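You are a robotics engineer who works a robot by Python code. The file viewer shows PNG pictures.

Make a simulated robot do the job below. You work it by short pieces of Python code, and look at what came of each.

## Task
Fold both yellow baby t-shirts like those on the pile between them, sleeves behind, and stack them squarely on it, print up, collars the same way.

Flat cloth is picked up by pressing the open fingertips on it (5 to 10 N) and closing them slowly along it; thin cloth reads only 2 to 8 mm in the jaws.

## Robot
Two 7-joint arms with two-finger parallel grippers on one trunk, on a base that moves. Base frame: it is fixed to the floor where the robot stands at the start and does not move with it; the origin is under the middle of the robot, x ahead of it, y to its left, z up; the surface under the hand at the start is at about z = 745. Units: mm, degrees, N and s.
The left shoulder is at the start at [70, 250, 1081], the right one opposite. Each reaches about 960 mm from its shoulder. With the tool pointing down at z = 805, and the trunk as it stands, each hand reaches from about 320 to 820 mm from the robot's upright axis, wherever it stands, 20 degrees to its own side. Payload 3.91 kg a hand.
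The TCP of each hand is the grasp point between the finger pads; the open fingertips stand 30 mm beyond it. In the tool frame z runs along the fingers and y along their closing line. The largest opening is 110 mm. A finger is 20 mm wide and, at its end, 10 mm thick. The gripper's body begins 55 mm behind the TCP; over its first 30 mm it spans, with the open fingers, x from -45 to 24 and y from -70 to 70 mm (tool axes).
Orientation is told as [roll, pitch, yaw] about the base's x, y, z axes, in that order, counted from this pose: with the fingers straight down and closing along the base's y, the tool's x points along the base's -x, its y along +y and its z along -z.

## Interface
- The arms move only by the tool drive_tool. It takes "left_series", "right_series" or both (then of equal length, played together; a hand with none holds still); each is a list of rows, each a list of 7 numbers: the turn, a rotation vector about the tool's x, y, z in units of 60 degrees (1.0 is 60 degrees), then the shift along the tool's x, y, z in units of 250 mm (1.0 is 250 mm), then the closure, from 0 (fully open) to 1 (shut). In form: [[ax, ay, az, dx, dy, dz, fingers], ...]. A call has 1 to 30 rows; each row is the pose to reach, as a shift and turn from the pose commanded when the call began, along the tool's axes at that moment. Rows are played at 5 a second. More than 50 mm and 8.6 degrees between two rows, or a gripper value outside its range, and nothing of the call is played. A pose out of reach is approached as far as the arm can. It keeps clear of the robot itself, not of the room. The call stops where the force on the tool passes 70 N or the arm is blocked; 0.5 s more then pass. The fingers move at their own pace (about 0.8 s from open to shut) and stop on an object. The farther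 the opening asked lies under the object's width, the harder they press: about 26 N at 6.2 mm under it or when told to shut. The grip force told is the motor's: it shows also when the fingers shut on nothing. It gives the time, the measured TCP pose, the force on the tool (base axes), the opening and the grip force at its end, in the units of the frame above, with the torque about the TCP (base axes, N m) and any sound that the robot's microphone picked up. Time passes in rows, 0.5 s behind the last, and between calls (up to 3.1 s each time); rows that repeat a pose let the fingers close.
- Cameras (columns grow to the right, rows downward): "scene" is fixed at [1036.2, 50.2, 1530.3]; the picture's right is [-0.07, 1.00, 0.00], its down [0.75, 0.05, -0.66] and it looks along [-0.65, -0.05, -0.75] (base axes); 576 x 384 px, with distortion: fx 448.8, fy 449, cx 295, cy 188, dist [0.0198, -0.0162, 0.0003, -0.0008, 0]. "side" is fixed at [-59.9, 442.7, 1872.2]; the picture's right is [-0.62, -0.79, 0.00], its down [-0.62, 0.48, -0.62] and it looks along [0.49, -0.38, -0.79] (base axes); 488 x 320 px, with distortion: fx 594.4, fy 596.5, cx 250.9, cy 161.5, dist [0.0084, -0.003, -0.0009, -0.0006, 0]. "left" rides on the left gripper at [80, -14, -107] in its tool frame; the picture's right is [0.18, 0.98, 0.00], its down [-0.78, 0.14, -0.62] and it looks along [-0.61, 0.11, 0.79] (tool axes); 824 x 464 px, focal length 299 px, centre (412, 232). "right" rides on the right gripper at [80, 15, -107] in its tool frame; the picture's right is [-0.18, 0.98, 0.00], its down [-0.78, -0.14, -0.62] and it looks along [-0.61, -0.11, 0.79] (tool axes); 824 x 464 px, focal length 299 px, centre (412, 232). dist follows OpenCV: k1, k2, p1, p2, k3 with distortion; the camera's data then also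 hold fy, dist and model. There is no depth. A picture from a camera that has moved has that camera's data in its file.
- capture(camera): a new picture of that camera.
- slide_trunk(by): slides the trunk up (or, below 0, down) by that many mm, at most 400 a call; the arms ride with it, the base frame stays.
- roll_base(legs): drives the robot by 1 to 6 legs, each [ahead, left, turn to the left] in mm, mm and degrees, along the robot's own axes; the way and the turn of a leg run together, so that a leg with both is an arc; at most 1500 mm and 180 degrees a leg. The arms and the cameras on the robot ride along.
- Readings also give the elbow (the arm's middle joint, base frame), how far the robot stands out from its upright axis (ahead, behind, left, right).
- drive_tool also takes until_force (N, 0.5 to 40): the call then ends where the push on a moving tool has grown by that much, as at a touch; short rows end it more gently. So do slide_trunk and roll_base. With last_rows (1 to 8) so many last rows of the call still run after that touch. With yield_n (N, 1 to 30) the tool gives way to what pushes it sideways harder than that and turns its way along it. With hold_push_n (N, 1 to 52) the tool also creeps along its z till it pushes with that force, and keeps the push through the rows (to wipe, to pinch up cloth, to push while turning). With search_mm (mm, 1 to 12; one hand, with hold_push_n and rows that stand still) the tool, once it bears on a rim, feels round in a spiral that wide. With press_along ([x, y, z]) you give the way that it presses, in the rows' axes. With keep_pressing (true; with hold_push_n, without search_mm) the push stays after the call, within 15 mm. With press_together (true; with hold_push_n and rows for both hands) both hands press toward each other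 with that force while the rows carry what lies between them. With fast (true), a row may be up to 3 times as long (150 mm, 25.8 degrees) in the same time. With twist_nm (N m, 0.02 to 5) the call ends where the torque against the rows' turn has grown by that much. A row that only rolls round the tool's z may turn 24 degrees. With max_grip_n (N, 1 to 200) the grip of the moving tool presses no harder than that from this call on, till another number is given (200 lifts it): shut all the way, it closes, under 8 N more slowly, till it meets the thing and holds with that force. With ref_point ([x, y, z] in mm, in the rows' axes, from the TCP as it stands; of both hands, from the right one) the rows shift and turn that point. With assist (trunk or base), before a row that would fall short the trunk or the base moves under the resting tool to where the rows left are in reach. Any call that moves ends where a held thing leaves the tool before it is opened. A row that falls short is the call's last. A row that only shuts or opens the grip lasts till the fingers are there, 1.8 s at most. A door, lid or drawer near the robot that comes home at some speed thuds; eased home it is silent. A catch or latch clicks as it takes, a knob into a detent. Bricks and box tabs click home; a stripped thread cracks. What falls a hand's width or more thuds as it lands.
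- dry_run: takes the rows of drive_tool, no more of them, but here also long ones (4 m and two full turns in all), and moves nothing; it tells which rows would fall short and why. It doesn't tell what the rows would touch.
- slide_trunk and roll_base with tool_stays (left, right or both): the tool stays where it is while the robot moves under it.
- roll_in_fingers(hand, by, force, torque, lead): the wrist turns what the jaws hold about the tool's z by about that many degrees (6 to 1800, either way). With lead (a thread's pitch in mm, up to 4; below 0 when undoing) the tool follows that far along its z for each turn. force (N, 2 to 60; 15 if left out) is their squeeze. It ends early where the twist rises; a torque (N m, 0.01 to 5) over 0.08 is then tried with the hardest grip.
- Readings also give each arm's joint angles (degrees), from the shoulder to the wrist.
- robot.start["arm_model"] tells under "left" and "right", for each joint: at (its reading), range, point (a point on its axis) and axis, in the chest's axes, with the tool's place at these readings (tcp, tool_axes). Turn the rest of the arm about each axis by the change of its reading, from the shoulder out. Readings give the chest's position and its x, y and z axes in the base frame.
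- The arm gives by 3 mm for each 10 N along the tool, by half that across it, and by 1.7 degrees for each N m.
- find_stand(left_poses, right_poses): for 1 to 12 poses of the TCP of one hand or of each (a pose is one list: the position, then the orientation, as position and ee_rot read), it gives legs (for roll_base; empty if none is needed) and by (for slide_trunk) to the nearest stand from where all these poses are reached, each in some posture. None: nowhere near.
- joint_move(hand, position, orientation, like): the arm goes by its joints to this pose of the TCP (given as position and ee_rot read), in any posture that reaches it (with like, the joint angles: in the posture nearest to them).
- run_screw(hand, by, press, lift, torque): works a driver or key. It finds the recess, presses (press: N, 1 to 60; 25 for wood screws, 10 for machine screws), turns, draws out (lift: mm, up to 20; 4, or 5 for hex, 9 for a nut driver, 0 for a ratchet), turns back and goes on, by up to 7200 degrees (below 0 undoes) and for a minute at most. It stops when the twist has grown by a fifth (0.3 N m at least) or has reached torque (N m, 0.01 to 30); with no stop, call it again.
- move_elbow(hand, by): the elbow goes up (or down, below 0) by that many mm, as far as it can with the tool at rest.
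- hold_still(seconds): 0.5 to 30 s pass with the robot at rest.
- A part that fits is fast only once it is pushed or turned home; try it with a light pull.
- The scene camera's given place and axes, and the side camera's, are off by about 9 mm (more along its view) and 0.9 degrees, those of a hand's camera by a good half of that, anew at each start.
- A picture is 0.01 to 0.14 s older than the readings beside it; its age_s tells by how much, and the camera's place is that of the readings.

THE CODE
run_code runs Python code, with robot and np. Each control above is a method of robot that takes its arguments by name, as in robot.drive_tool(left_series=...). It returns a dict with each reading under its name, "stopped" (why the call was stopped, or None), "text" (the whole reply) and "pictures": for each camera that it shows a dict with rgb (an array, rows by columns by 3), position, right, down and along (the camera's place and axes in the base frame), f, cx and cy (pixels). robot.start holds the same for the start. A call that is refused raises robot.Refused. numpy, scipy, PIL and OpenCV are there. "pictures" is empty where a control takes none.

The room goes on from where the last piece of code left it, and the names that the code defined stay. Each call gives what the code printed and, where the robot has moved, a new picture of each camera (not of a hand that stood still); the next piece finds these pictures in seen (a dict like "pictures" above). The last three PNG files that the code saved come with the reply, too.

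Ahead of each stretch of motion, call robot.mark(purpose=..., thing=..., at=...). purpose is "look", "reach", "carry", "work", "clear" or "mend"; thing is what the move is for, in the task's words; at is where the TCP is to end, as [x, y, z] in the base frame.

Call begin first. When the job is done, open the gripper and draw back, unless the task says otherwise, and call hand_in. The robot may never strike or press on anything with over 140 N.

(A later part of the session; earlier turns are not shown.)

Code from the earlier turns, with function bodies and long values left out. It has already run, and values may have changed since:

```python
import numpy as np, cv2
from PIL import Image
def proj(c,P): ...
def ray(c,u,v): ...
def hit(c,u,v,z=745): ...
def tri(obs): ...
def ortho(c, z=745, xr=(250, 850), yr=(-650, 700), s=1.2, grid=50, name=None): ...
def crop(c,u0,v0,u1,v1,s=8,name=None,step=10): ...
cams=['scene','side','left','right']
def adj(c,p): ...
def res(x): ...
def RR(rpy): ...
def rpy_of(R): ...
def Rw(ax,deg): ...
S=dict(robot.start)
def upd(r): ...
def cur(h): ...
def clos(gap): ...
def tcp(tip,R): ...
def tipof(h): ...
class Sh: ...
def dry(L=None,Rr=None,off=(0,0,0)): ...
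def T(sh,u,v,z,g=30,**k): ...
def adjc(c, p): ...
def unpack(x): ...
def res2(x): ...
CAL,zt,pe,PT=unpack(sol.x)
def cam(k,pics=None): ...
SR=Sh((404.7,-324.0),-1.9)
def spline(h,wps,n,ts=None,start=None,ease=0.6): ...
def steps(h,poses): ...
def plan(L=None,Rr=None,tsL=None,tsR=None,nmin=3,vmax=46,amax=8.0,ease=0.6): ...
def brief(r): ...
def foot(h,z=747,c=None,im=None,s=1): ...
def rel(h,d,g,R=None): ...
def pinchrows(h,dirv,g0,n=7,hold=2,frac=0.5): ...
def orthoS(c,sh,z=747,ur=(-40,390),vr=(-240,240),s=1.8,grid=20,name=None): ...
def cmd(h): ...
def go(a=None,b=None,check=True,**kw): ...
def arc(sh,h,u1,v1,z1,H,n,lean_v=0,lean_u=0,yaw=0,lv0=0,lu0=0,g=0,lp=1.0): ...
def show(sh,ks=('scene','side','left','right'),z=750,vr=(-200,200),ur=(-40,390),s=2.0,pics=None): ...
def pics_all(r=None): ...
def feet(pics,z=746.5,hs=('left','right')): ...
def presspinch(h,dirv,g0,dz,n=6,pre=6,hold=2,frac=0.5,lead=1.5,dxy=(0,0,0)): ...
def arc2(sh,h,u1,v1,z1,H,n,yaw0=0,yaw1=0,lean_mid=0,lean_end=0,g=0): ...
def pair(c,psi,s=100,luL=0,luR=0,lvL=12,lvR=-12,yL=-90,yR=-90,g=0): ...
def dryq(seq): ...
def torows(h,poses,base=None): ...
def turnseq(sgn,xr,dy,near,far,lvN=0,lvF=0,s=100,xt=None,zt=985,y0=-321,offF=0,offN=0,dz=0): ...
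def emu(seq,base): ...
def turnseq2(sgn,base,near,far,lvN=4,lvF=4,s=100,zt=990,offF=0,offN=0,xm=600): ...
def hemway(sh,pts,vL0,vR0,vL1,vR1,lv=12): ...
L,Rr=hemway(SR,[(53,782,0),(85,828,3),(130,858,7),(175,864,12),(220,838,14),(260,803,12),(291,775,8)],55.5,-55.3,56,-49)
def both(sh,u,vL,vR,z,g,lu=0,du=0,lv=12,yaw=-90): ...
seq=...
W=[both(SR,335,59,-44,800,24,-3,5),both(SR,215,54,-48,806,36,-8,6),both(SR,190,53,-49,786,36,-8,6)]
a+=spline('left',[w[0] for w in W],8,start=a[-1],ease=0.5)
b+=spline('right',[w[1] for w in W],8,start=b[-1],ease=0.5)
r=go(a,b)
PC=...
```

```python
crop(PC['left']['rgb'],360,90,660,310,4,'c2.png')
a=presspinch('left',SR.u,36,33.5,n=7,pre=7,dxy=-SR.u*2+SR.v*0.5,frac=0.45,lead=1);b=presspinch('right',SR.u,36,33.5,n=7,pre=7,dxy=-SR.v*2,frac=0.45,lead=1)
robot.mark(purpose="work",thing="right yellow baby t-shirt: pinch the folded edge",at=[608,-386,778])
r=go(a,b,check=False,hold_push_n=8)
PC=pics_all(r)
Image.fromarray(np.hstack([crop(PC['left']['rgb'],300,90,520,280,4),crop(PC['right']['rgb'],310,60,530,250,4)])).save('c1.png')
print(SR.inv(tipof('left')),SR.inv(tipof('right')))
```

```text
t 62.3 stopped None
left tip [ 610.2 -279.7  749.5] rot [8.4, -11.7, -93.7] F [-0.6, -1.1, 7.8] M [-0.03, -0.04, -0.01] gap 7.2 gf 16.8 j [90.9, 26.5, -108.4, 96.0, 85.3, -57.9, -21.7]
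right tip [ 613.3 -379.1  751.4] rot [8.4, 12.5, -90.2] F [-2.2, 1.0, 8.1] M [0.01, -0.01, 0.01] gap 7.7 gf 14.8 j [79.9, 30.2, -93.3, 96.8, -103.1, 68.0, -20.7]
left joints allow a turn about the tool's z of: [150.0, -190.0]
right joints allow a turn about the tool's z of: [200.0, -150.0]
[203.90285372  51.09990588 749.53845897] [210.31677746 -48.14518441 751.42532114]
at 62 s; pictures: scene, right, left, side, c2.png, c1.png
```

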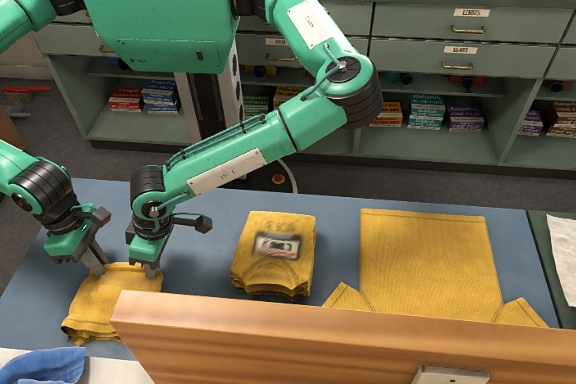

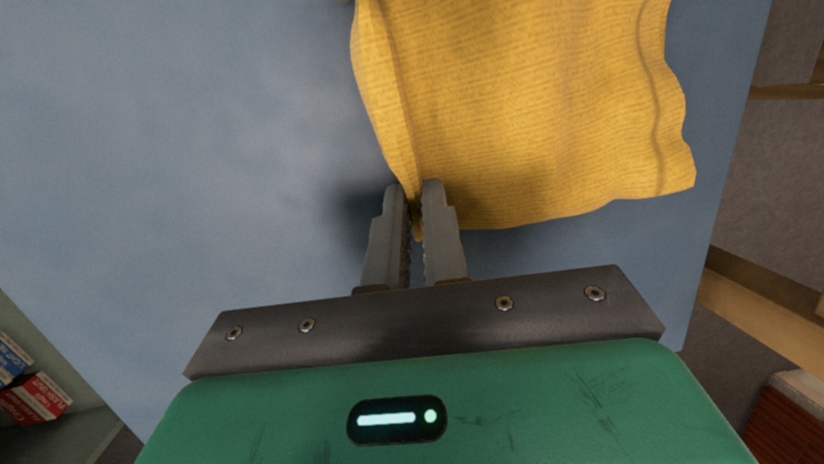

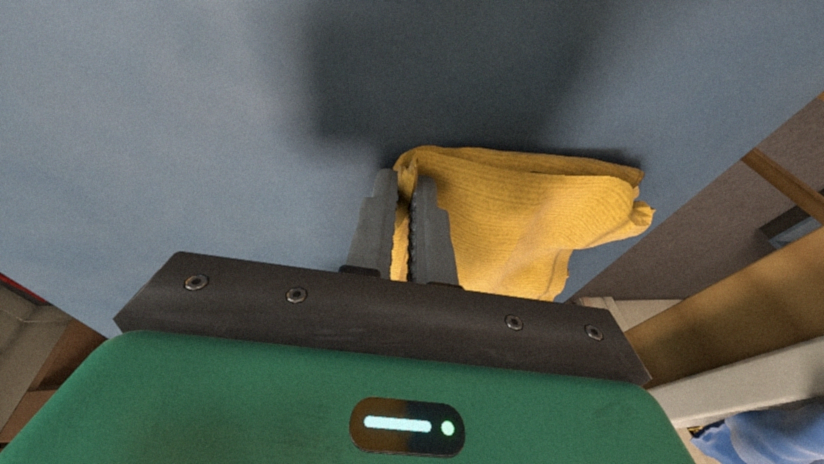

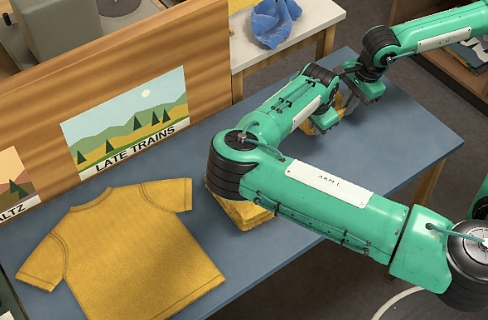

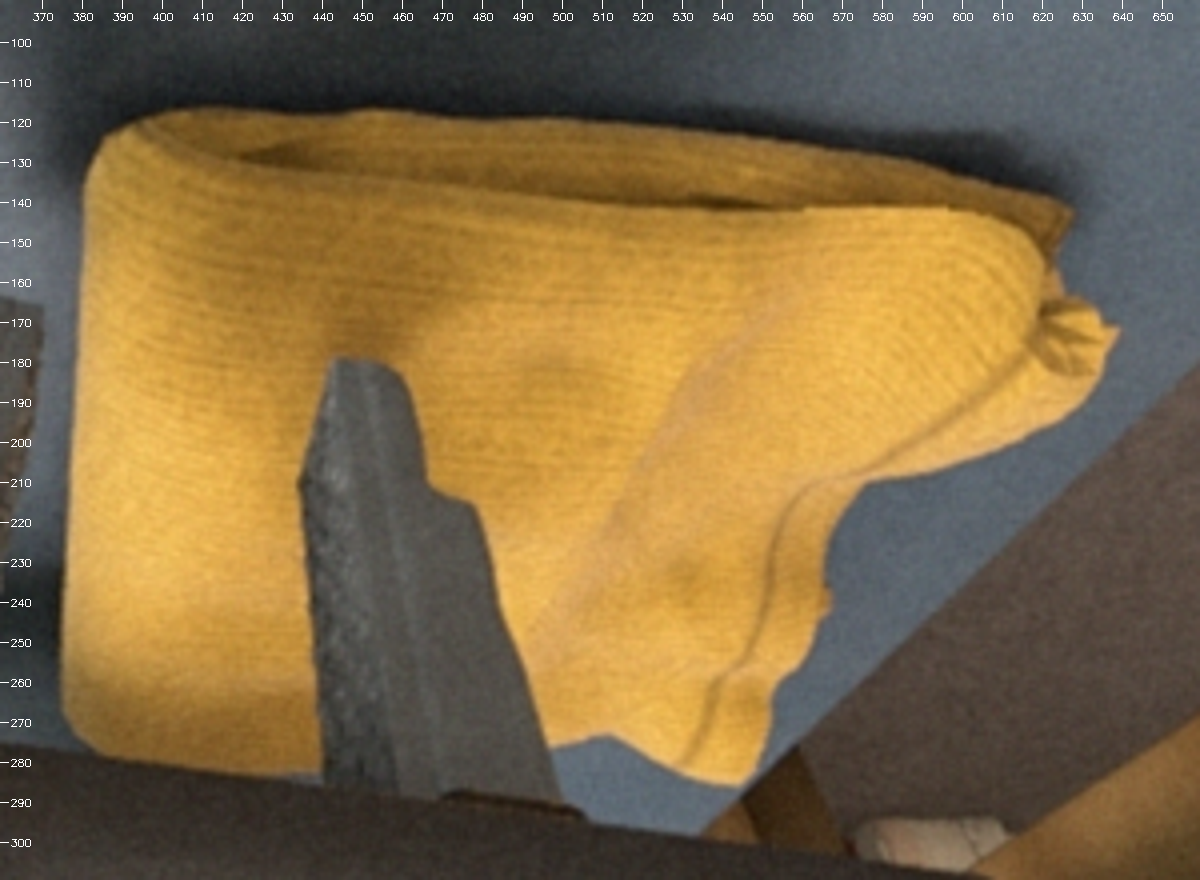

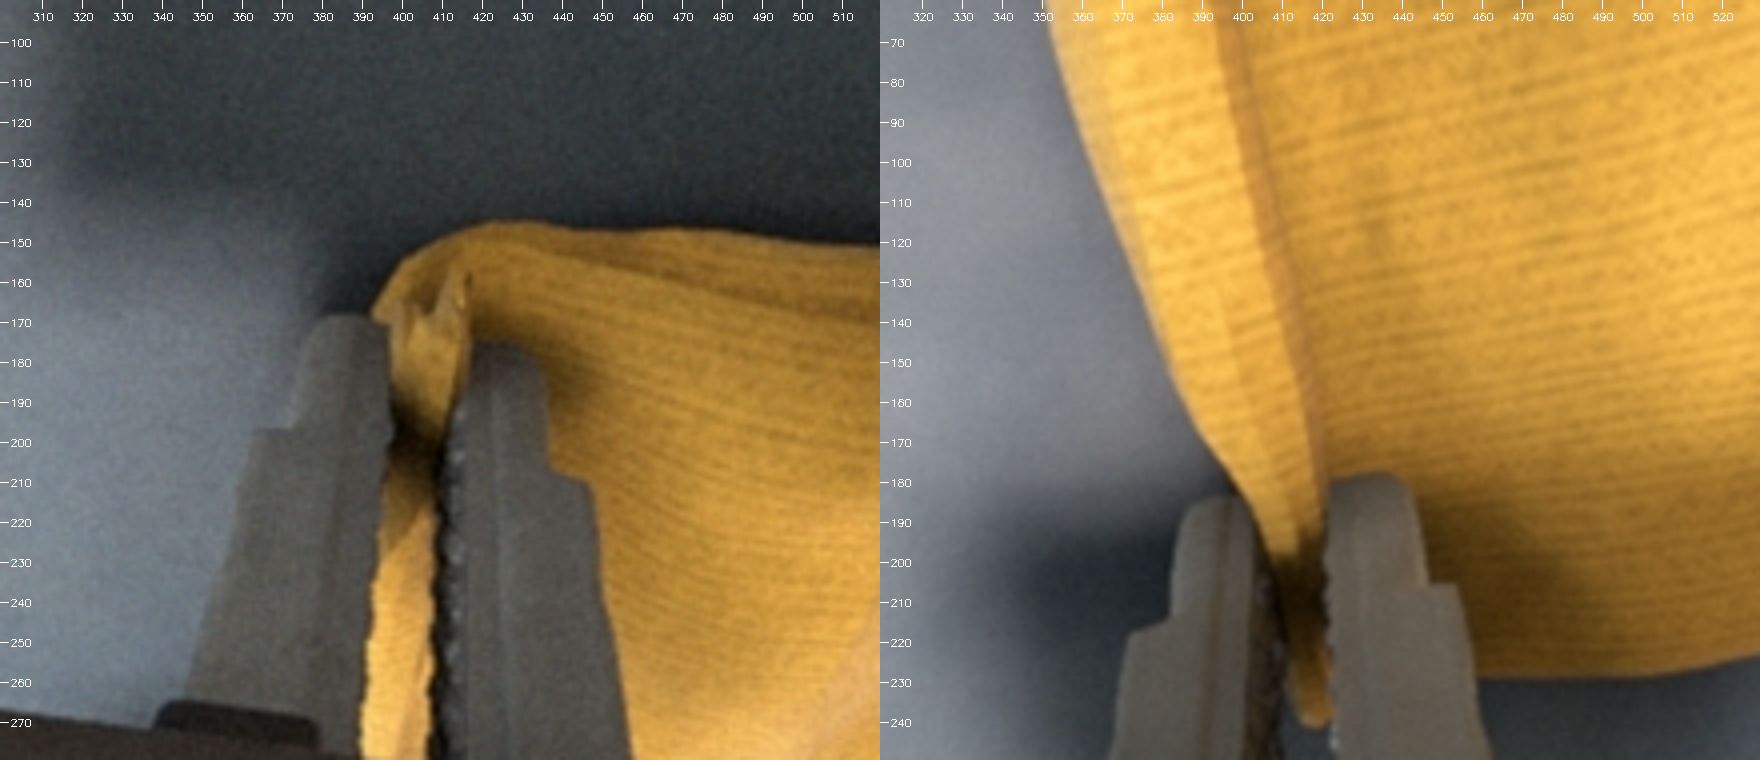

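```python
S['left_finger_gap']=0;S['right_finger_gap']=0
W=[pair((622,-329,790),1.8,100,luL=-8,luR=-8,yL=-92,yR=-92),pair((645,-328,880),1.8,101,luL=-4,luR=-4),pair((625,-326,960),1.8,101),pair((600,-324,995),1.8,101)]
a,b=plan([w[0] for w in W],[w[1] for w in W],nmin=12,ease=0.7); print(len(a),steps('left',a))
robot.mark(purpose="carry",thing="right yellow baby t-shirt, folded",at=[float(v) for v in b[-1][0]])
r=go(a,b)
if r:
    PC=pics_all(r); crop(PC['scene']['rgb'],0,100,220,340,5,'c1.png'); crop(PC['side']['rgb'],250,0,450,160,6,'c2.png')
```

```text
12 (np.float64(29.852706744461273), 1.5528813103492245)
t 65.2 stopped None
left tip [ 598.7 -272.4  993.3] rot [-0.2, -12.2, -88.1] F [0.3, -1.3, -0.9] M [0.02, 0.02, -0.01] gap 6.9 gf 15.7 j [108.0, 28.2, -95.6, 92.9, 110.8, -81.1, -24.0]
right tip [ 604.1 -374.4  993.7] rot [-0.3, 11.9, -88.7] F [0.1, 1.1, -0.3] M [-0.01, 0.01, 0.0] gap 6.9 gf 13.3 j [97.9, 27.3, -81.6, 91.0, -77.3, 91.2, -25.9]
left joints allow a turn about the tool's z of: [150.0, -220.0]
right joints allow a turn about the tool's z of: [200.0, -140.0]
at 66 s; pictures: scene, right, left, side, c1.png, c2.png
```

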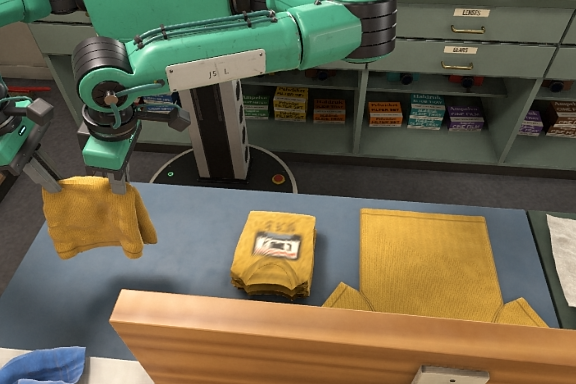

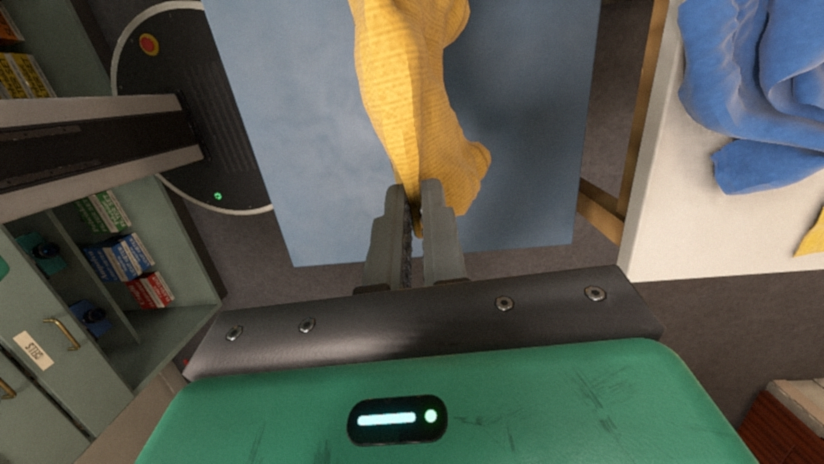

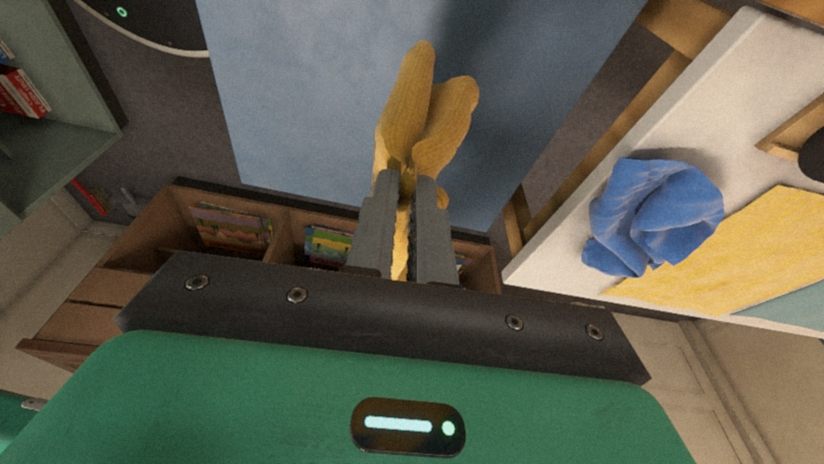

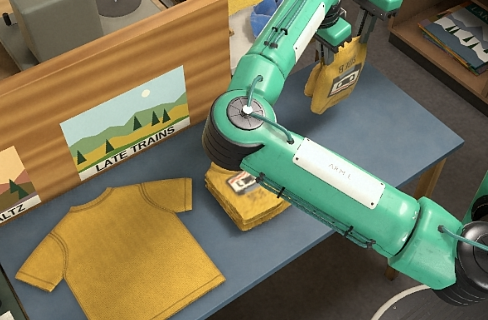

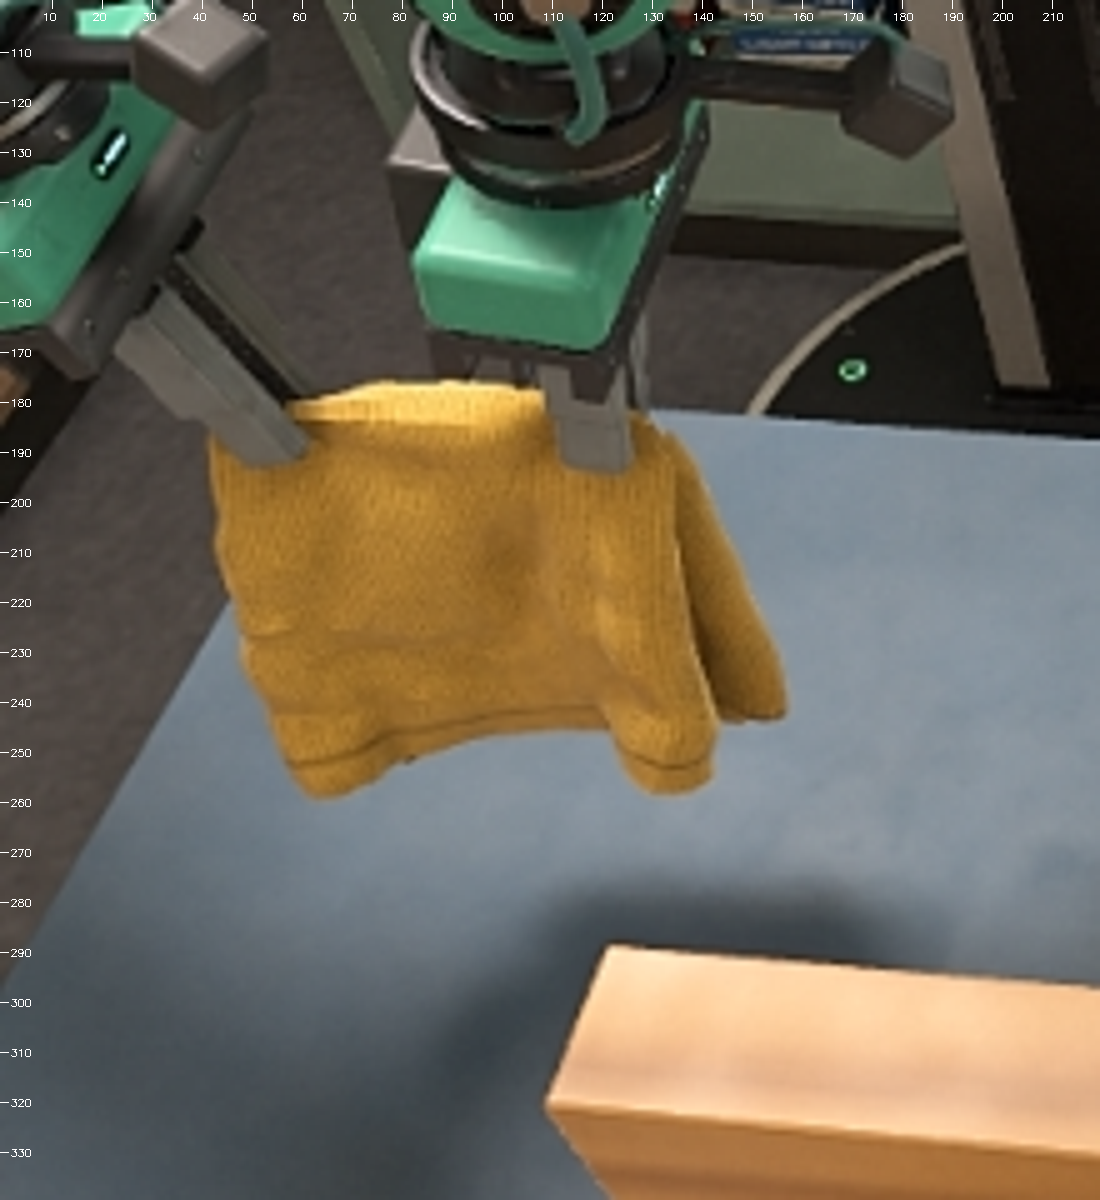

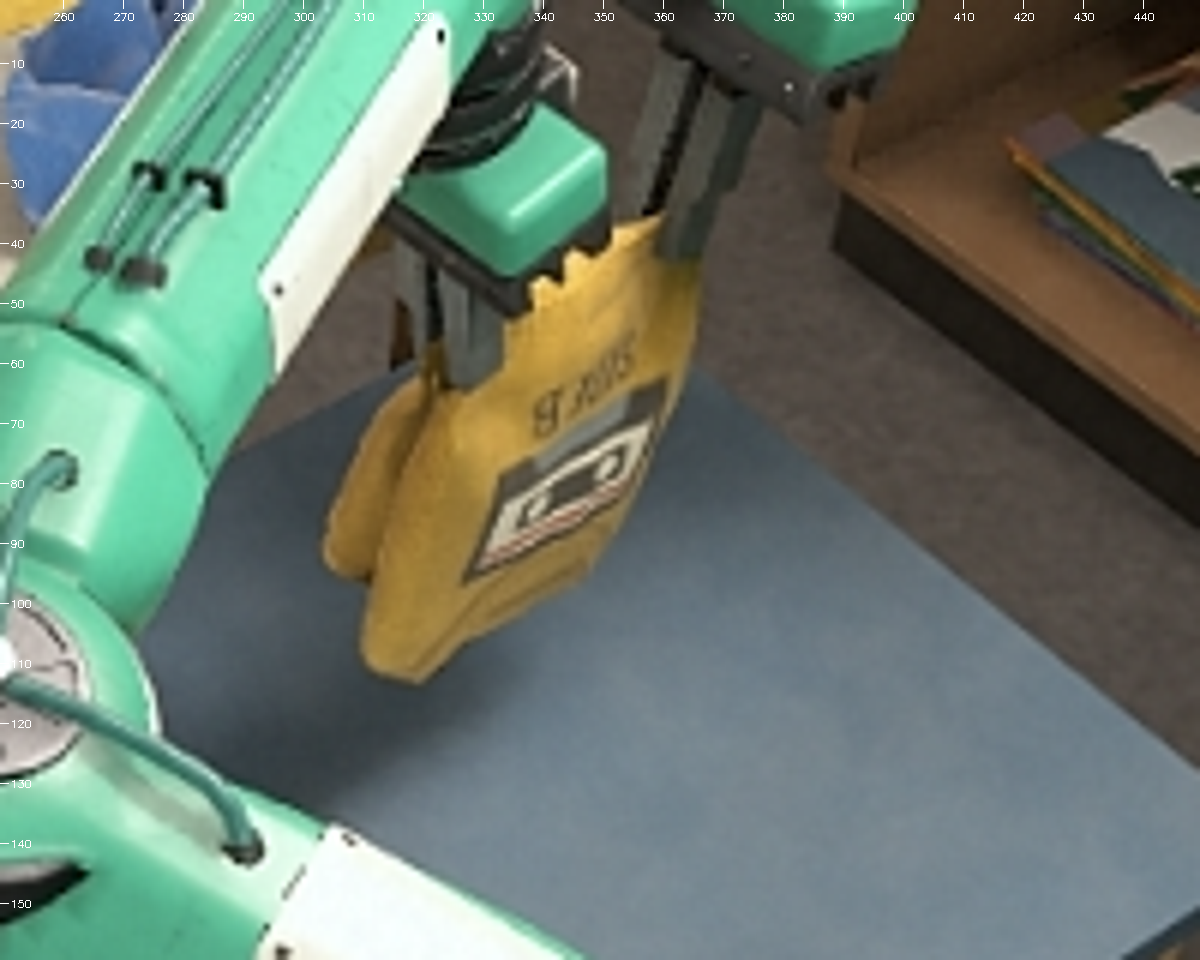

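```python
c={k:cam(k,PC) for k in cams}
for n,o in dict(shL=[('scene',157,243),('side',310.5,110),('left',424,41)],hemL=[('scene',139,256),('side',304,92),('left',472,80)],hemR=[('scene',63,259),('right',487,152)]).items():
    p,e=tri([(c[k],u,v) for k,u,v in o]); print(n,np.round(p),np.round(e,1))
def atx(c,u,v,x):
    o,d=ray(c,u,v); return np.round(o+d*(x-o[0])/d[0])
for x in (585,595,605): print(x,'colL',atx(c['side'],319,113,x),'colR',atx(c['side'],347,95,x),'print',atx(c['side'],327,96.5,x),atx(c['side'],355,77,x),atx(c['side'],333,78,x),atx(c['side'],361,63,x),'hemmid',atx(c['scene'],105,245,x+20))
def turnW(sgn,base,near,far,lvN=4,lvF=4,s=100,zt=990,offF=0,offN=0,c0=None,psi0=None,lay=None,pe=None,fs=(0.2,0.4,0.55,0.7,0.85,1.0),r0=600):
    h=base[2]
    def st(c,psi,w):
        lvn=12+(lvN-12)*w; lvf=12+(lvF-12)*w
        if sgn>0: return pair(c,psi,s,luL=near*w,luR=far*w,lvL=lvn,lvR=-lvf,yR=-90-offF*w,yL=-90-offN*w)
        return pair(c,psi,s,luL=far*w,luR=near*w,lvL=lvf,lvR=-lvn,yL=-90+offF*w,yR=-90+offN*w)
    c0=np.array(base[:2])+r0*np.array([np.cos(np.radians(h)),np.sin(np.radians(h))]) if c0 is None else np.array(c0)
    psi0=h if psi0 is None else psi0
    c1=np.array(lay[0][:2],float); seq=[];pe=sgn*180-3 if pe is None else pe
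    for f in fs:
        w=np.clip((f-0.3)/0.65,0,1); c=c0+(c1-c0)*f**2
        seq.append(st((*c,zt+(lay[0][2]-zt)*f**4),psi0+(pe-psi0)*f,w))
    for x,y,z in lay[1:]: seq.append(st((x,y,z),pe,1))
    return seq
lay=[(685,-39,975),(675,-39,940),(600,-35,895),(540,-32,850),(490,-29,818)]
for base in((20,-321,40),(40,-340,45),(50,-300,45),(50,-380,50),(50,-250,40)):
    for near,far,offF in((45,15,0),(50,20,10),(55,20,10)):
        print('CCW',base,near,far,offF,dryq(emu(turnW(1,base,near,far,offF=offF,lay=lay),base)))
```

```text
shL [ 604. -248.  846.] [1.9 1.7 3.1]
hemL [ 645. -262.  864.] [0.4 1.3 1.2]
hemR [ 664. -385.  873.] [1.4 1.4]
585 colL [ 585. -256.  848.] colR [ 585. -344.  852.] print [ 585. -275.  890.] [ 585. -361.  900.] [ 585. -286.  941.] [ 585. -373.  937.] hemmid [ 605. -349.  829.]
595 colL [ 595. -266.  832.] colR [ 595. -356.  836.] print [ 595. -286.  875.] [ 595. -373.  885.] [ 595. -297.  927.] [ 595. -386.  922.] hemmid [ 615. -340.  845.]
605 colL [ 605. -277.  816.] colR [ 605. -368.  820.] print [ 605. -297.  860.] [ 605. -386.  870.] [ 605. -309.  913.] [ 605. -398.  908.] hemmid [ 625. -331.  861.]
CCW (20, -321, 40) 45 15 0 right : row 6, 7 (row 6: joint 7 at its end; short by 14.0 mm and 7.0 degrees
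CCW (20, -321, 40) 50 20 10 every row is in reach
CCW (20, -321, 40) 55 20 10 every row is in reach
CCW (40, -340, 45) 45 15 0 right : row 6 (row 6: joint 7 at its end; short by 4.0 mm and 2.0 degrees
CCW (40, -340, 45) 50 20 10 every row is in reach
CCW (40, -340, 45) 55 20 10 every row is in reach
CCW (50, -300, 45) 45 15 0 every row is in reach
CCW (50, -300, 45) 50 20 10 every row is in reach
CCW (50, -300, 45) 55 20 10 every row is in reach
CCW (50, -380, 50) 45 15 0 every row is in reach
CCW (50, -380, 50) 50 20 10 every row is in reach
CCW (50, -380, 50) 55 20 10 every row is in reach
CCW (50, -250, 40) 45 15 0 every row is in reach
CCW (50, -250, 40) 50 20 10 every row is in reach
CCW (50, -250, 40) 55 20 10 every row is in reach
at 66 s; pictures: scene, side
```

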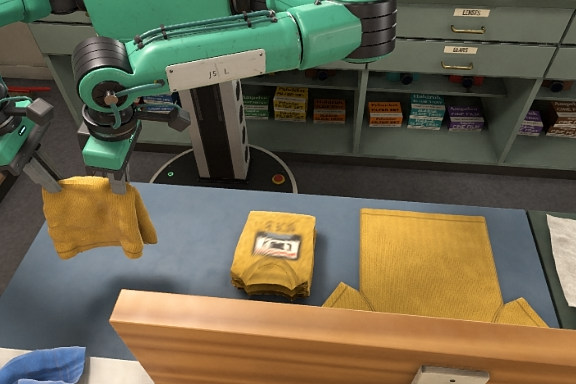

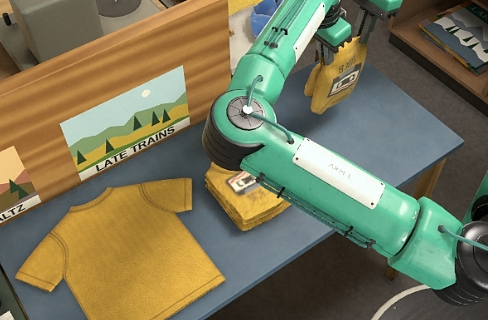

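```python
lay=[(700,-41,965),(700,-41,912),(660,-39,905),(600,-35,885),(540,-32,850),(489,-29,818),(460,-28,818),(440,-28,880)]
for base in((50,-320,45),(50,-350,45),(60,-300,45),(50,-350,50),(60,-280,42)):
    for near,far,offF in((45,15,5),(50,20,10),(55,25,10),(55,30,10)):
        print('CCW',base,near,far,offF,dryq(emu(turnW(1,base,near,far,offF=offF,lay=lay,pe=178.5),base)))
```

```text
CCW (50, -320, 45) 45 15 5 every row is in reach
CCW (50, -320, 45) 50 20 10 every row is in reach
CCW (50, -320, 45) 55 25 10 every row is in reach
CCW (50, -320, 45) 55 30 10 left : row 6 (row 6: the arm would meet the other arm; short by 57.0 mm and 13.0 degrees
CCW (50, -350, 45) 45 15 5 every row is in reach
CCW (50, -350, 45) 50 20 10 every row is in reach
CCW (50, -350, 45) 55 25 10 every row is in reach
CCW (50, -350, 45) 55 30 10 every row is in reach
CCW (60, -300, 45) 45 15 5 every row is in reach
CCW (60, -300, 45) 50 20 10 every row is in reach
CCW (60, -300, 45) 55 25 10 every row is in reach
CCW (60, -300, 45) 55 30 10 left : row 6 (row 6: the arm would meet the other arm; short by 60.0 mm and 13.0 degrees
CCW (50, -350, 50) 45 15 5 every row is in reach
CCW (50, -350, 50) 50 20 10 every row is in reach
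CCW (50, -350, 50) 55 25 10 every row is in reach
CCW (50, -350, 50) 55 30 10 every row is in reach
CCW (60, -280, 42) 45 15 5 every row is in reach
CCW (60, -280, 42) 50 20 10 every row is in reach
CCW (60, -280, 42) 55 25 10 every row is in reach
CCW (60, -280, 42) 55 30 10 left : row 6 (row 6: the arm would meet the other arm; short by 88.0 mm and 22.0 degrees
at 66 s; pictures: scene, side
```

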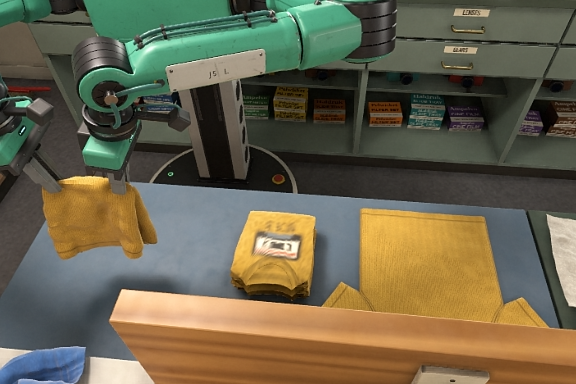

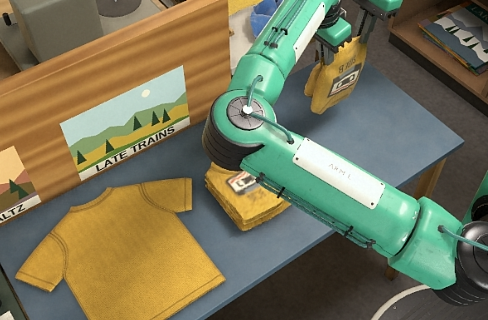

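```python
def leg_to(x,y,h):
    cx,cy,ch=S['robot x, y, heading']; d=h-ch; k=np.sinc(np.radians(d)/2/np.pi)
    v=Rw([0,0,1],-(ch+d/2))@np.array([x-cx,y-cy,0])/k
    return [float(v[0]),float(v[1]),float(d)]
lg=leg_to(50,-355,46); print(lg)
robot.mark(purpose="carry",thing="right yellow baby t-shirt, folded",at=[470,75,1023])
r=upd(robot.roll_base(legs=[lg])); brief(r); print(S['robot x, y, heading'],S['left_elbow'],S['right_elbow'])
```

```text
[34.36285525648622, -52.711623665249014, 46.1]
t 68.9 stopped None
left tip [431.2 109.  993.4] rot [-0.2, -12.2, -42.1] F [1.0, -0.6, -0.9] M [-0.02, 0.03, -0.04] gap 6.8 gf 15.7 j [108.0, 28.2, -95.5, 92.9, 110.9, -81.1, -24.1]
right tip [508.1  42.4 993.8] rot [-0.4, 11.5, -42.3] F [-0.9, 0.6, -0.2] M [0.0, -0.03, -0.02] gap 6.6 gf 12.9 j [97.9, 27.1, -81.7, 90.7, -77.3, 91.5, -26.3]
[50.3, -353.5, 46.0] [36.9, 234.9, 1191.1] [648.0, -335.2, 1134.9]
at 69 s; pictures: scene, right, left, side
```

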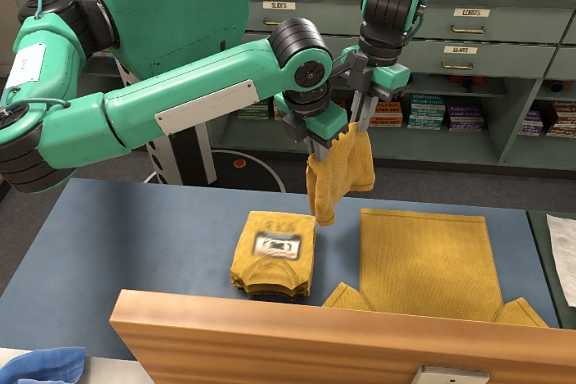

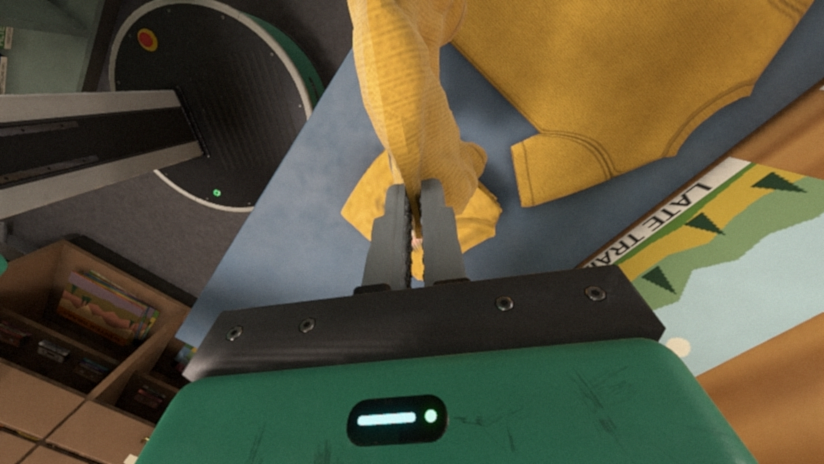

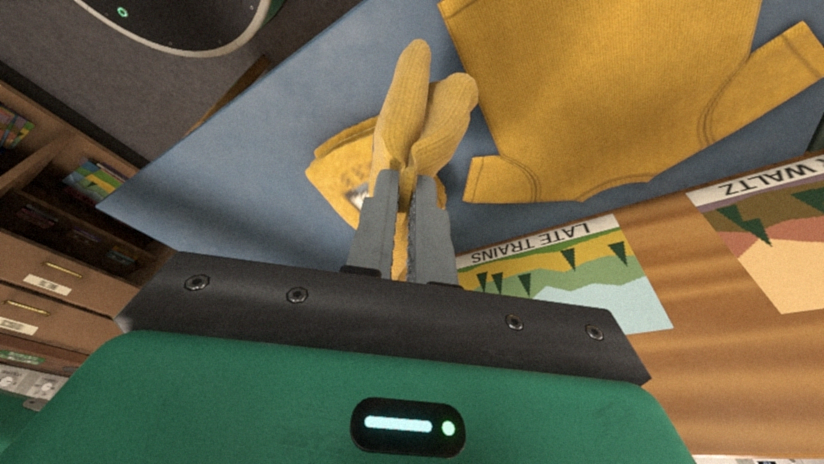

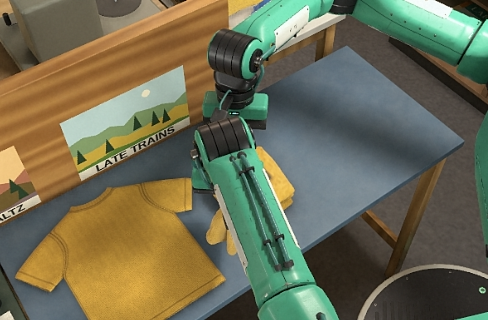

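```python
print(hit(cam('right'),522,208,746),PT['LtipR'],hit(cam('right'),511,145,746),PT['LlowR'])
print(hit(cam('left'),465,201,746),hit(cam('left'),471,156,746),hit(cam('left'),801,21,746),PT['LlowL'])
def st(sgn,c,psi,w,near,far,offF,s=100,lvN=4,lvF=4,g=0,offN=0):
    lvn=12+(lvN-12)*w; lvf=12+(lvF-12)*w
    if sgn>0: return pair(c,psi,s,luL=near*w,luR=far*w,lvL=lvn,lvR=-lvf,yR=-90-offF*w,yL=-90-offN*w,g=g)
    return pair(c,psi,s,luL=far*w,luR=near*w,lvL=lvf,lvR=-lvn,yL=-90+offF*w,yR=-90+offN*w,g=g)
def pairstate():
    l,r_=tipof('left'),tipof('right'); d=l-r_
    return (l+r_)/2,np.degrees(np.arctan2(-d[0],d[1])),np.linalg.norm(d)
c0,psi0,s0=pairstate(); print(c0,psi0,s0)
n=27;seq=[];c1=np.array([700,-41,985.]);pe=178.5
for i in range(1,n+1):
    t=i/n; f=0.65*t+0.35*(0.5-0.5*np.cos(np.pi*t)); w=np.clip((f-0.25)/0.7,0,1)
    fc=0.5-0.5*np.cos(np.pi*t**1.15)
    seq.append(st(1,c0+(c1-c0)*fc,psi0+(pe-psi0)*f,w,52,22,8))
a=[q[0] for q in seq];b=[q[1] for q in seq]; print(steps('left',a),steps('right',b))
robot.mark(purpose="carry",thing="right yellow baby t-shirt, folded",at=[float(v) for v in b[-1][0]])
r=go(a,b)
if r: print(pairstate(),S['left_elbow'],S['right_elbow'])
```

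```text
[685.06645534  47.23934424 746.        ] [677.96550483  47.08502943 746.07243181] [610.02066773  98.80689141 746.        ] [606.55755969  96.23495722 746.51801483]
[681.79476521  48.76195274 746.        ] [603.85881353  92.92675611 746.        ] [616.19734524 431.20473846 746.        ] [617.40703566 436.86924425 746.06879275]
[469.6845466   75.67115104 993.59033854] 49.1053846336283 101.7341401575144
(np.float64(18.96996757625719), 6.510518313377923) (np.float64(10.767536651487454), 5.552019240863016)
t 76.1 stopped None
left tip [698.1 -91.3 984.3] rot [-52.0, -2.5, 91.5] F [0.0, 0.2, -0.6] M [0.05, -0.01, 0.01] gap 6.4 gf 14.3 j [114.6, -7.2, -112.1, 83.2, 65.8, -37.4, 158.9]
right tip [702.9   8.7 984.9] rot [-22.2, 0.6, 79.8] F [-0.1, -0.6, -0.6] M [0.03, -0.02, 0.01] gap 6.1 gf 11.2 j [110.1, 27.0, -105.4, 80.1, -92.8, 94.2, -164.1]
left joints allow a turn about the tool's z of: [100.0, -40.0]
right joints allow a turn about the tool's z of: [330.0, 0.0]
(array([700.50785091, -41.28468248, 984.63657019]), np.float64(177.25517667041456), np.float64(100.09874413319389)) [221.1, 80.1, 1238.9] [637.1, -347.0, 1201.9]
at 76 s; pictures: scene, right, left, side
```

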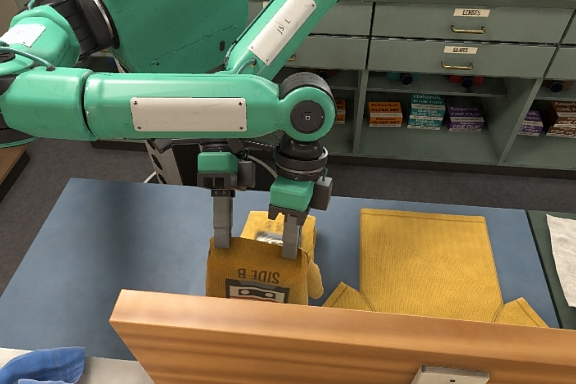

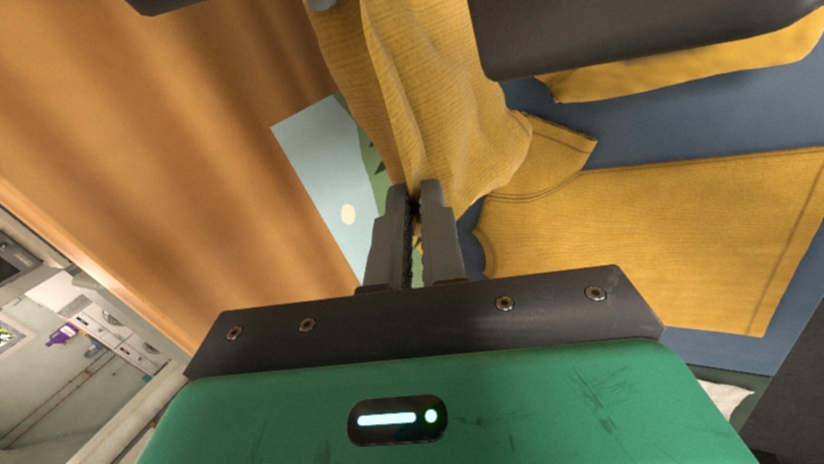

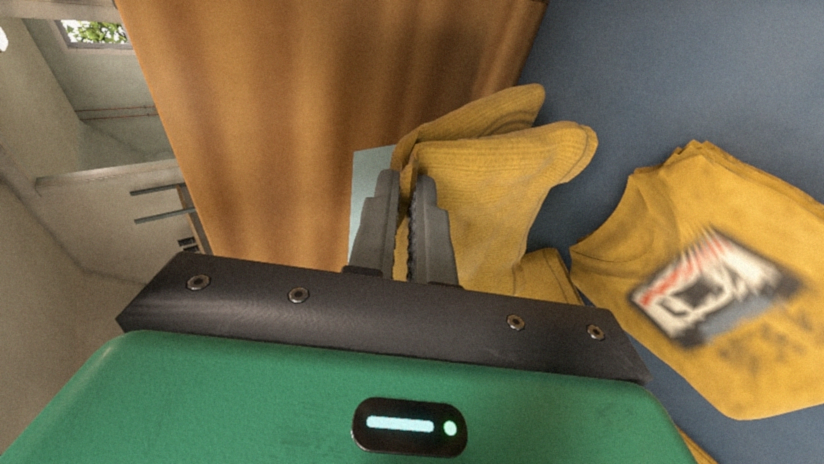

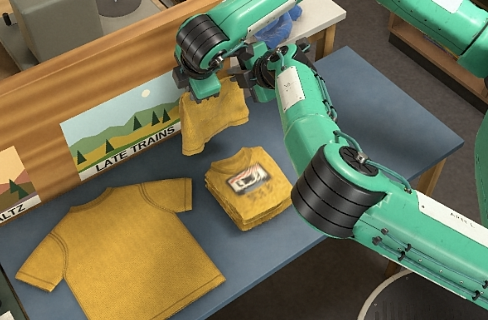

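```python
PC=pics_all(r); c={k:cam(k,PC) for k in cams}
for n,o in dict(hemP=[('scene',318,297),('side',191,154),('right',531,125)],hemM=[('side',247,119),('left',597,143)]).items():
    p,e=tri([(c[k],u,v) for k,u,v in o]); print(n,np.round(p),np.round(e,1))
print('pile from left cam',hit(c['left'],569.5,248,795),PT['PcolL'],hit(c['left'],636,168,793),PT['PcolR'])
crop(PC['side']['rgb'],160,50,310,240,6,'c1.png');crop(PC['left']['rgb'],380,60,680,320,4,'c2.png')
```

```text
hemP [675.  44. 822.] [10.4  9.3 12.8]
hemM [ 669. -112.  849.] [2.1 2.1]
pile from left cam [654.54175411  -1.72921098 795.        ] [657.08844165   3.36079161 795.14867964] [649.45223679 -92.7732299  793.        ] [651.73108653 -81.73071225 791.65111502]
at 77 s; pictures: c1.png, c2.png
```

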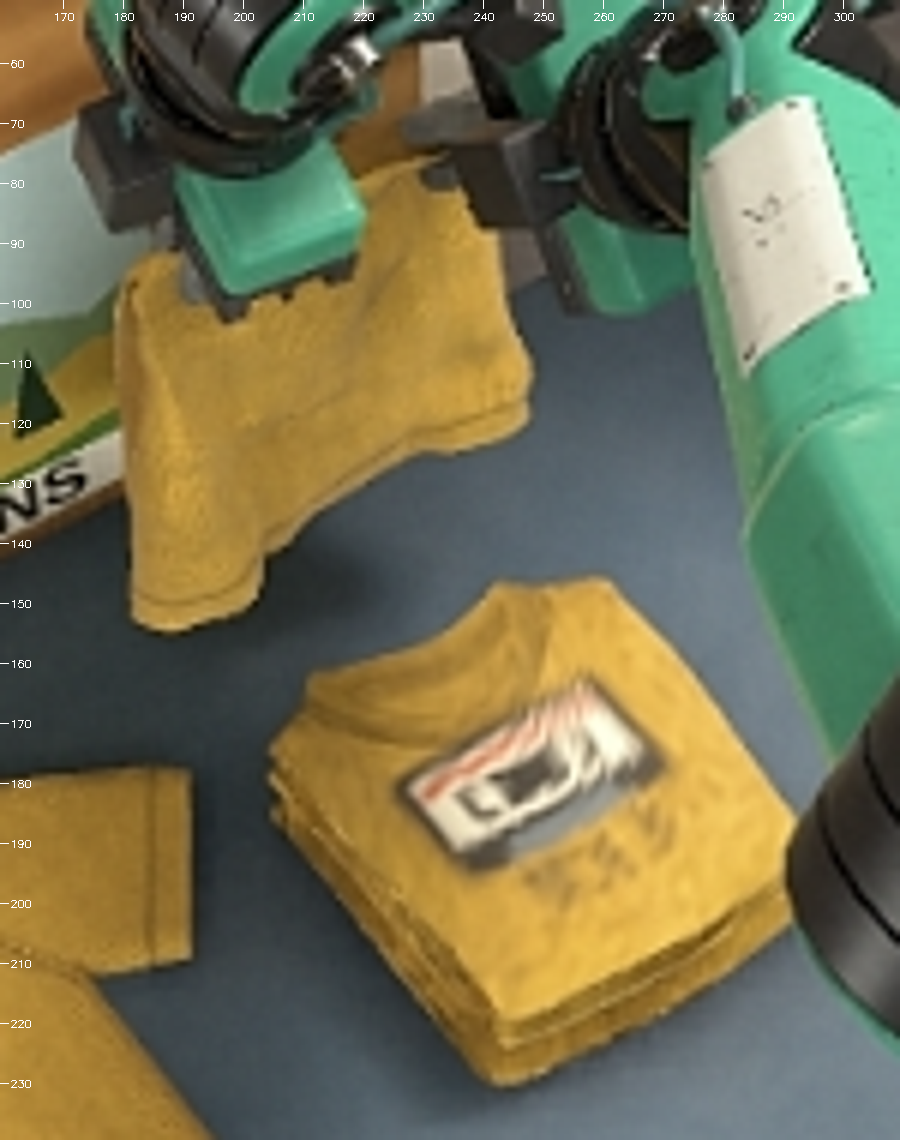

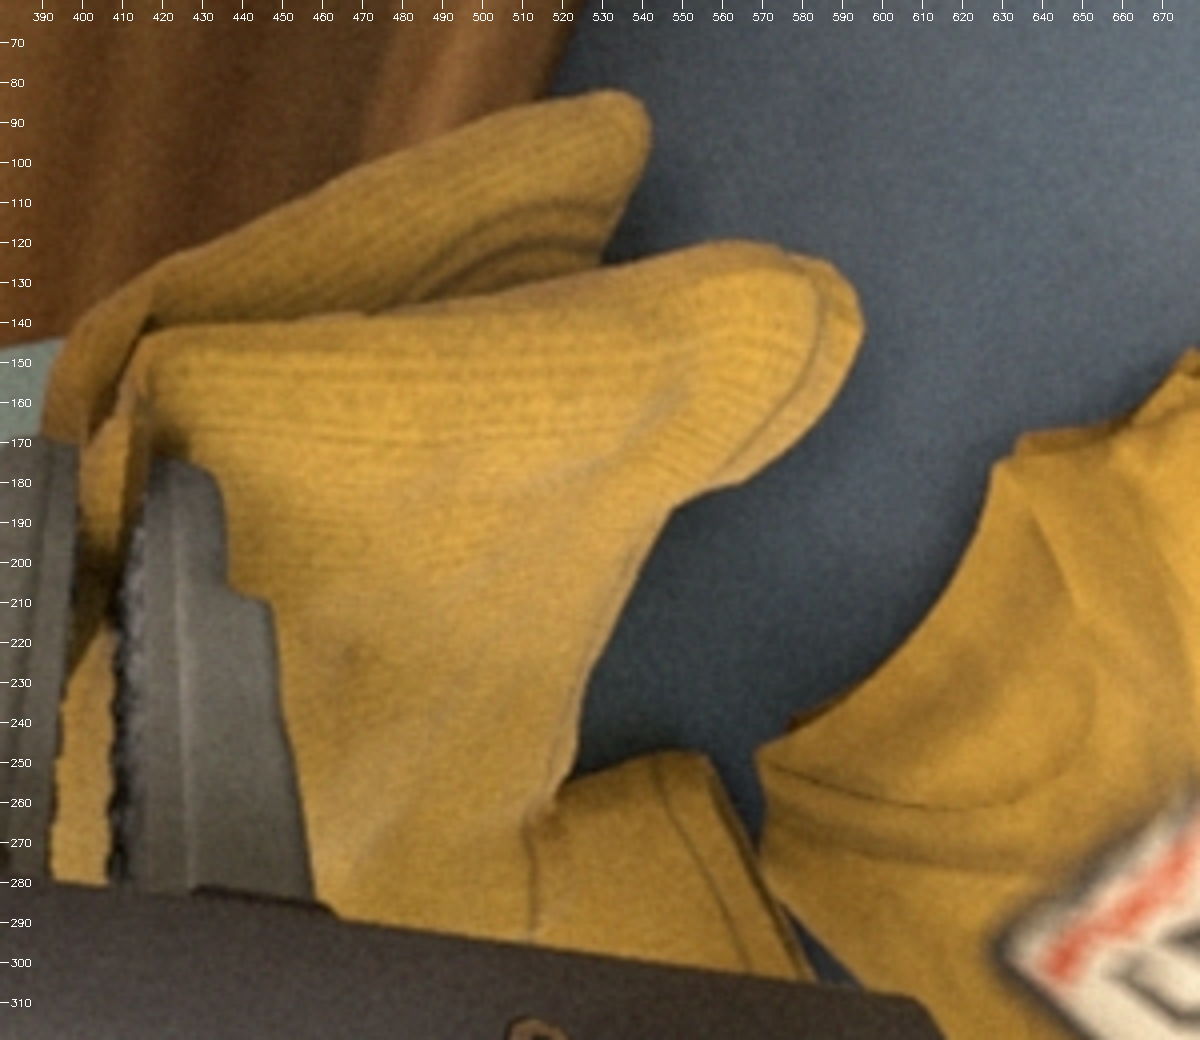

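```python
S['left_finger_gap']=0;S['right_finger_gap']=0
W=[st(1,p,178.5,1,52,22,8) for p in[(702,-41,945),(694,-41,920),(660,-39,912),(600,-35,888),(545,-32,856)]]
a,b=plan([w[0] for w in W],[w[1] for w in W],nmin=16,ease=0.5); print(len(a),steps('left',a))
robot.mark(purpose="carry",thing="right yellow baby t-shirt, folded: onto the pile",at=[float(v) for v in b[-1][0]])
r=go(a,b)
if r:
    PC=pics_all(r); print(pairstate()); crop(PC['scene']['rgb'],205,175,345,315,7,'c1.png'); crop(PC['side']['rgb'],170,100,320,250,6,'c2.png')
```

```text
16 (np.float64(20.15726161625188), 0.05365227496143983)
t 81.3 stopped None
left tip [544.2 -82.2 856.5] rot [-52.4, -2.5, 91.8] F [0.7, 0.0, -0.2] M [0.06, 0.05, 0.02] gap 6.4 gf 14.6 j [73.9, 13.1, -88.6, 113.3, 28.2, -67.4, 152.2]
right tip [545.5  18.2 856. ] rot [-22.2, 0.7, 79.3] F [0.0, -0.7, -0.4] M [0.05, -0.03, 0.02] gap 6.1 gf 11.1 j [102.4, 18.9, -108.6, 96.2, -96.0, 89.9, -137.3]
left joints allow a turn about the tool's z of: [200.0, -70.0]
right joints allow a turn about the tool's z of: [310.0, -30.0]
(array([544.85350663, -31.99669496, 856.26951108]), np.float64(179.28996024306468), np.float64(100.32624953032489))
at 81 s; pictures: scene, right, left, side, c1.png, c2.png
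```

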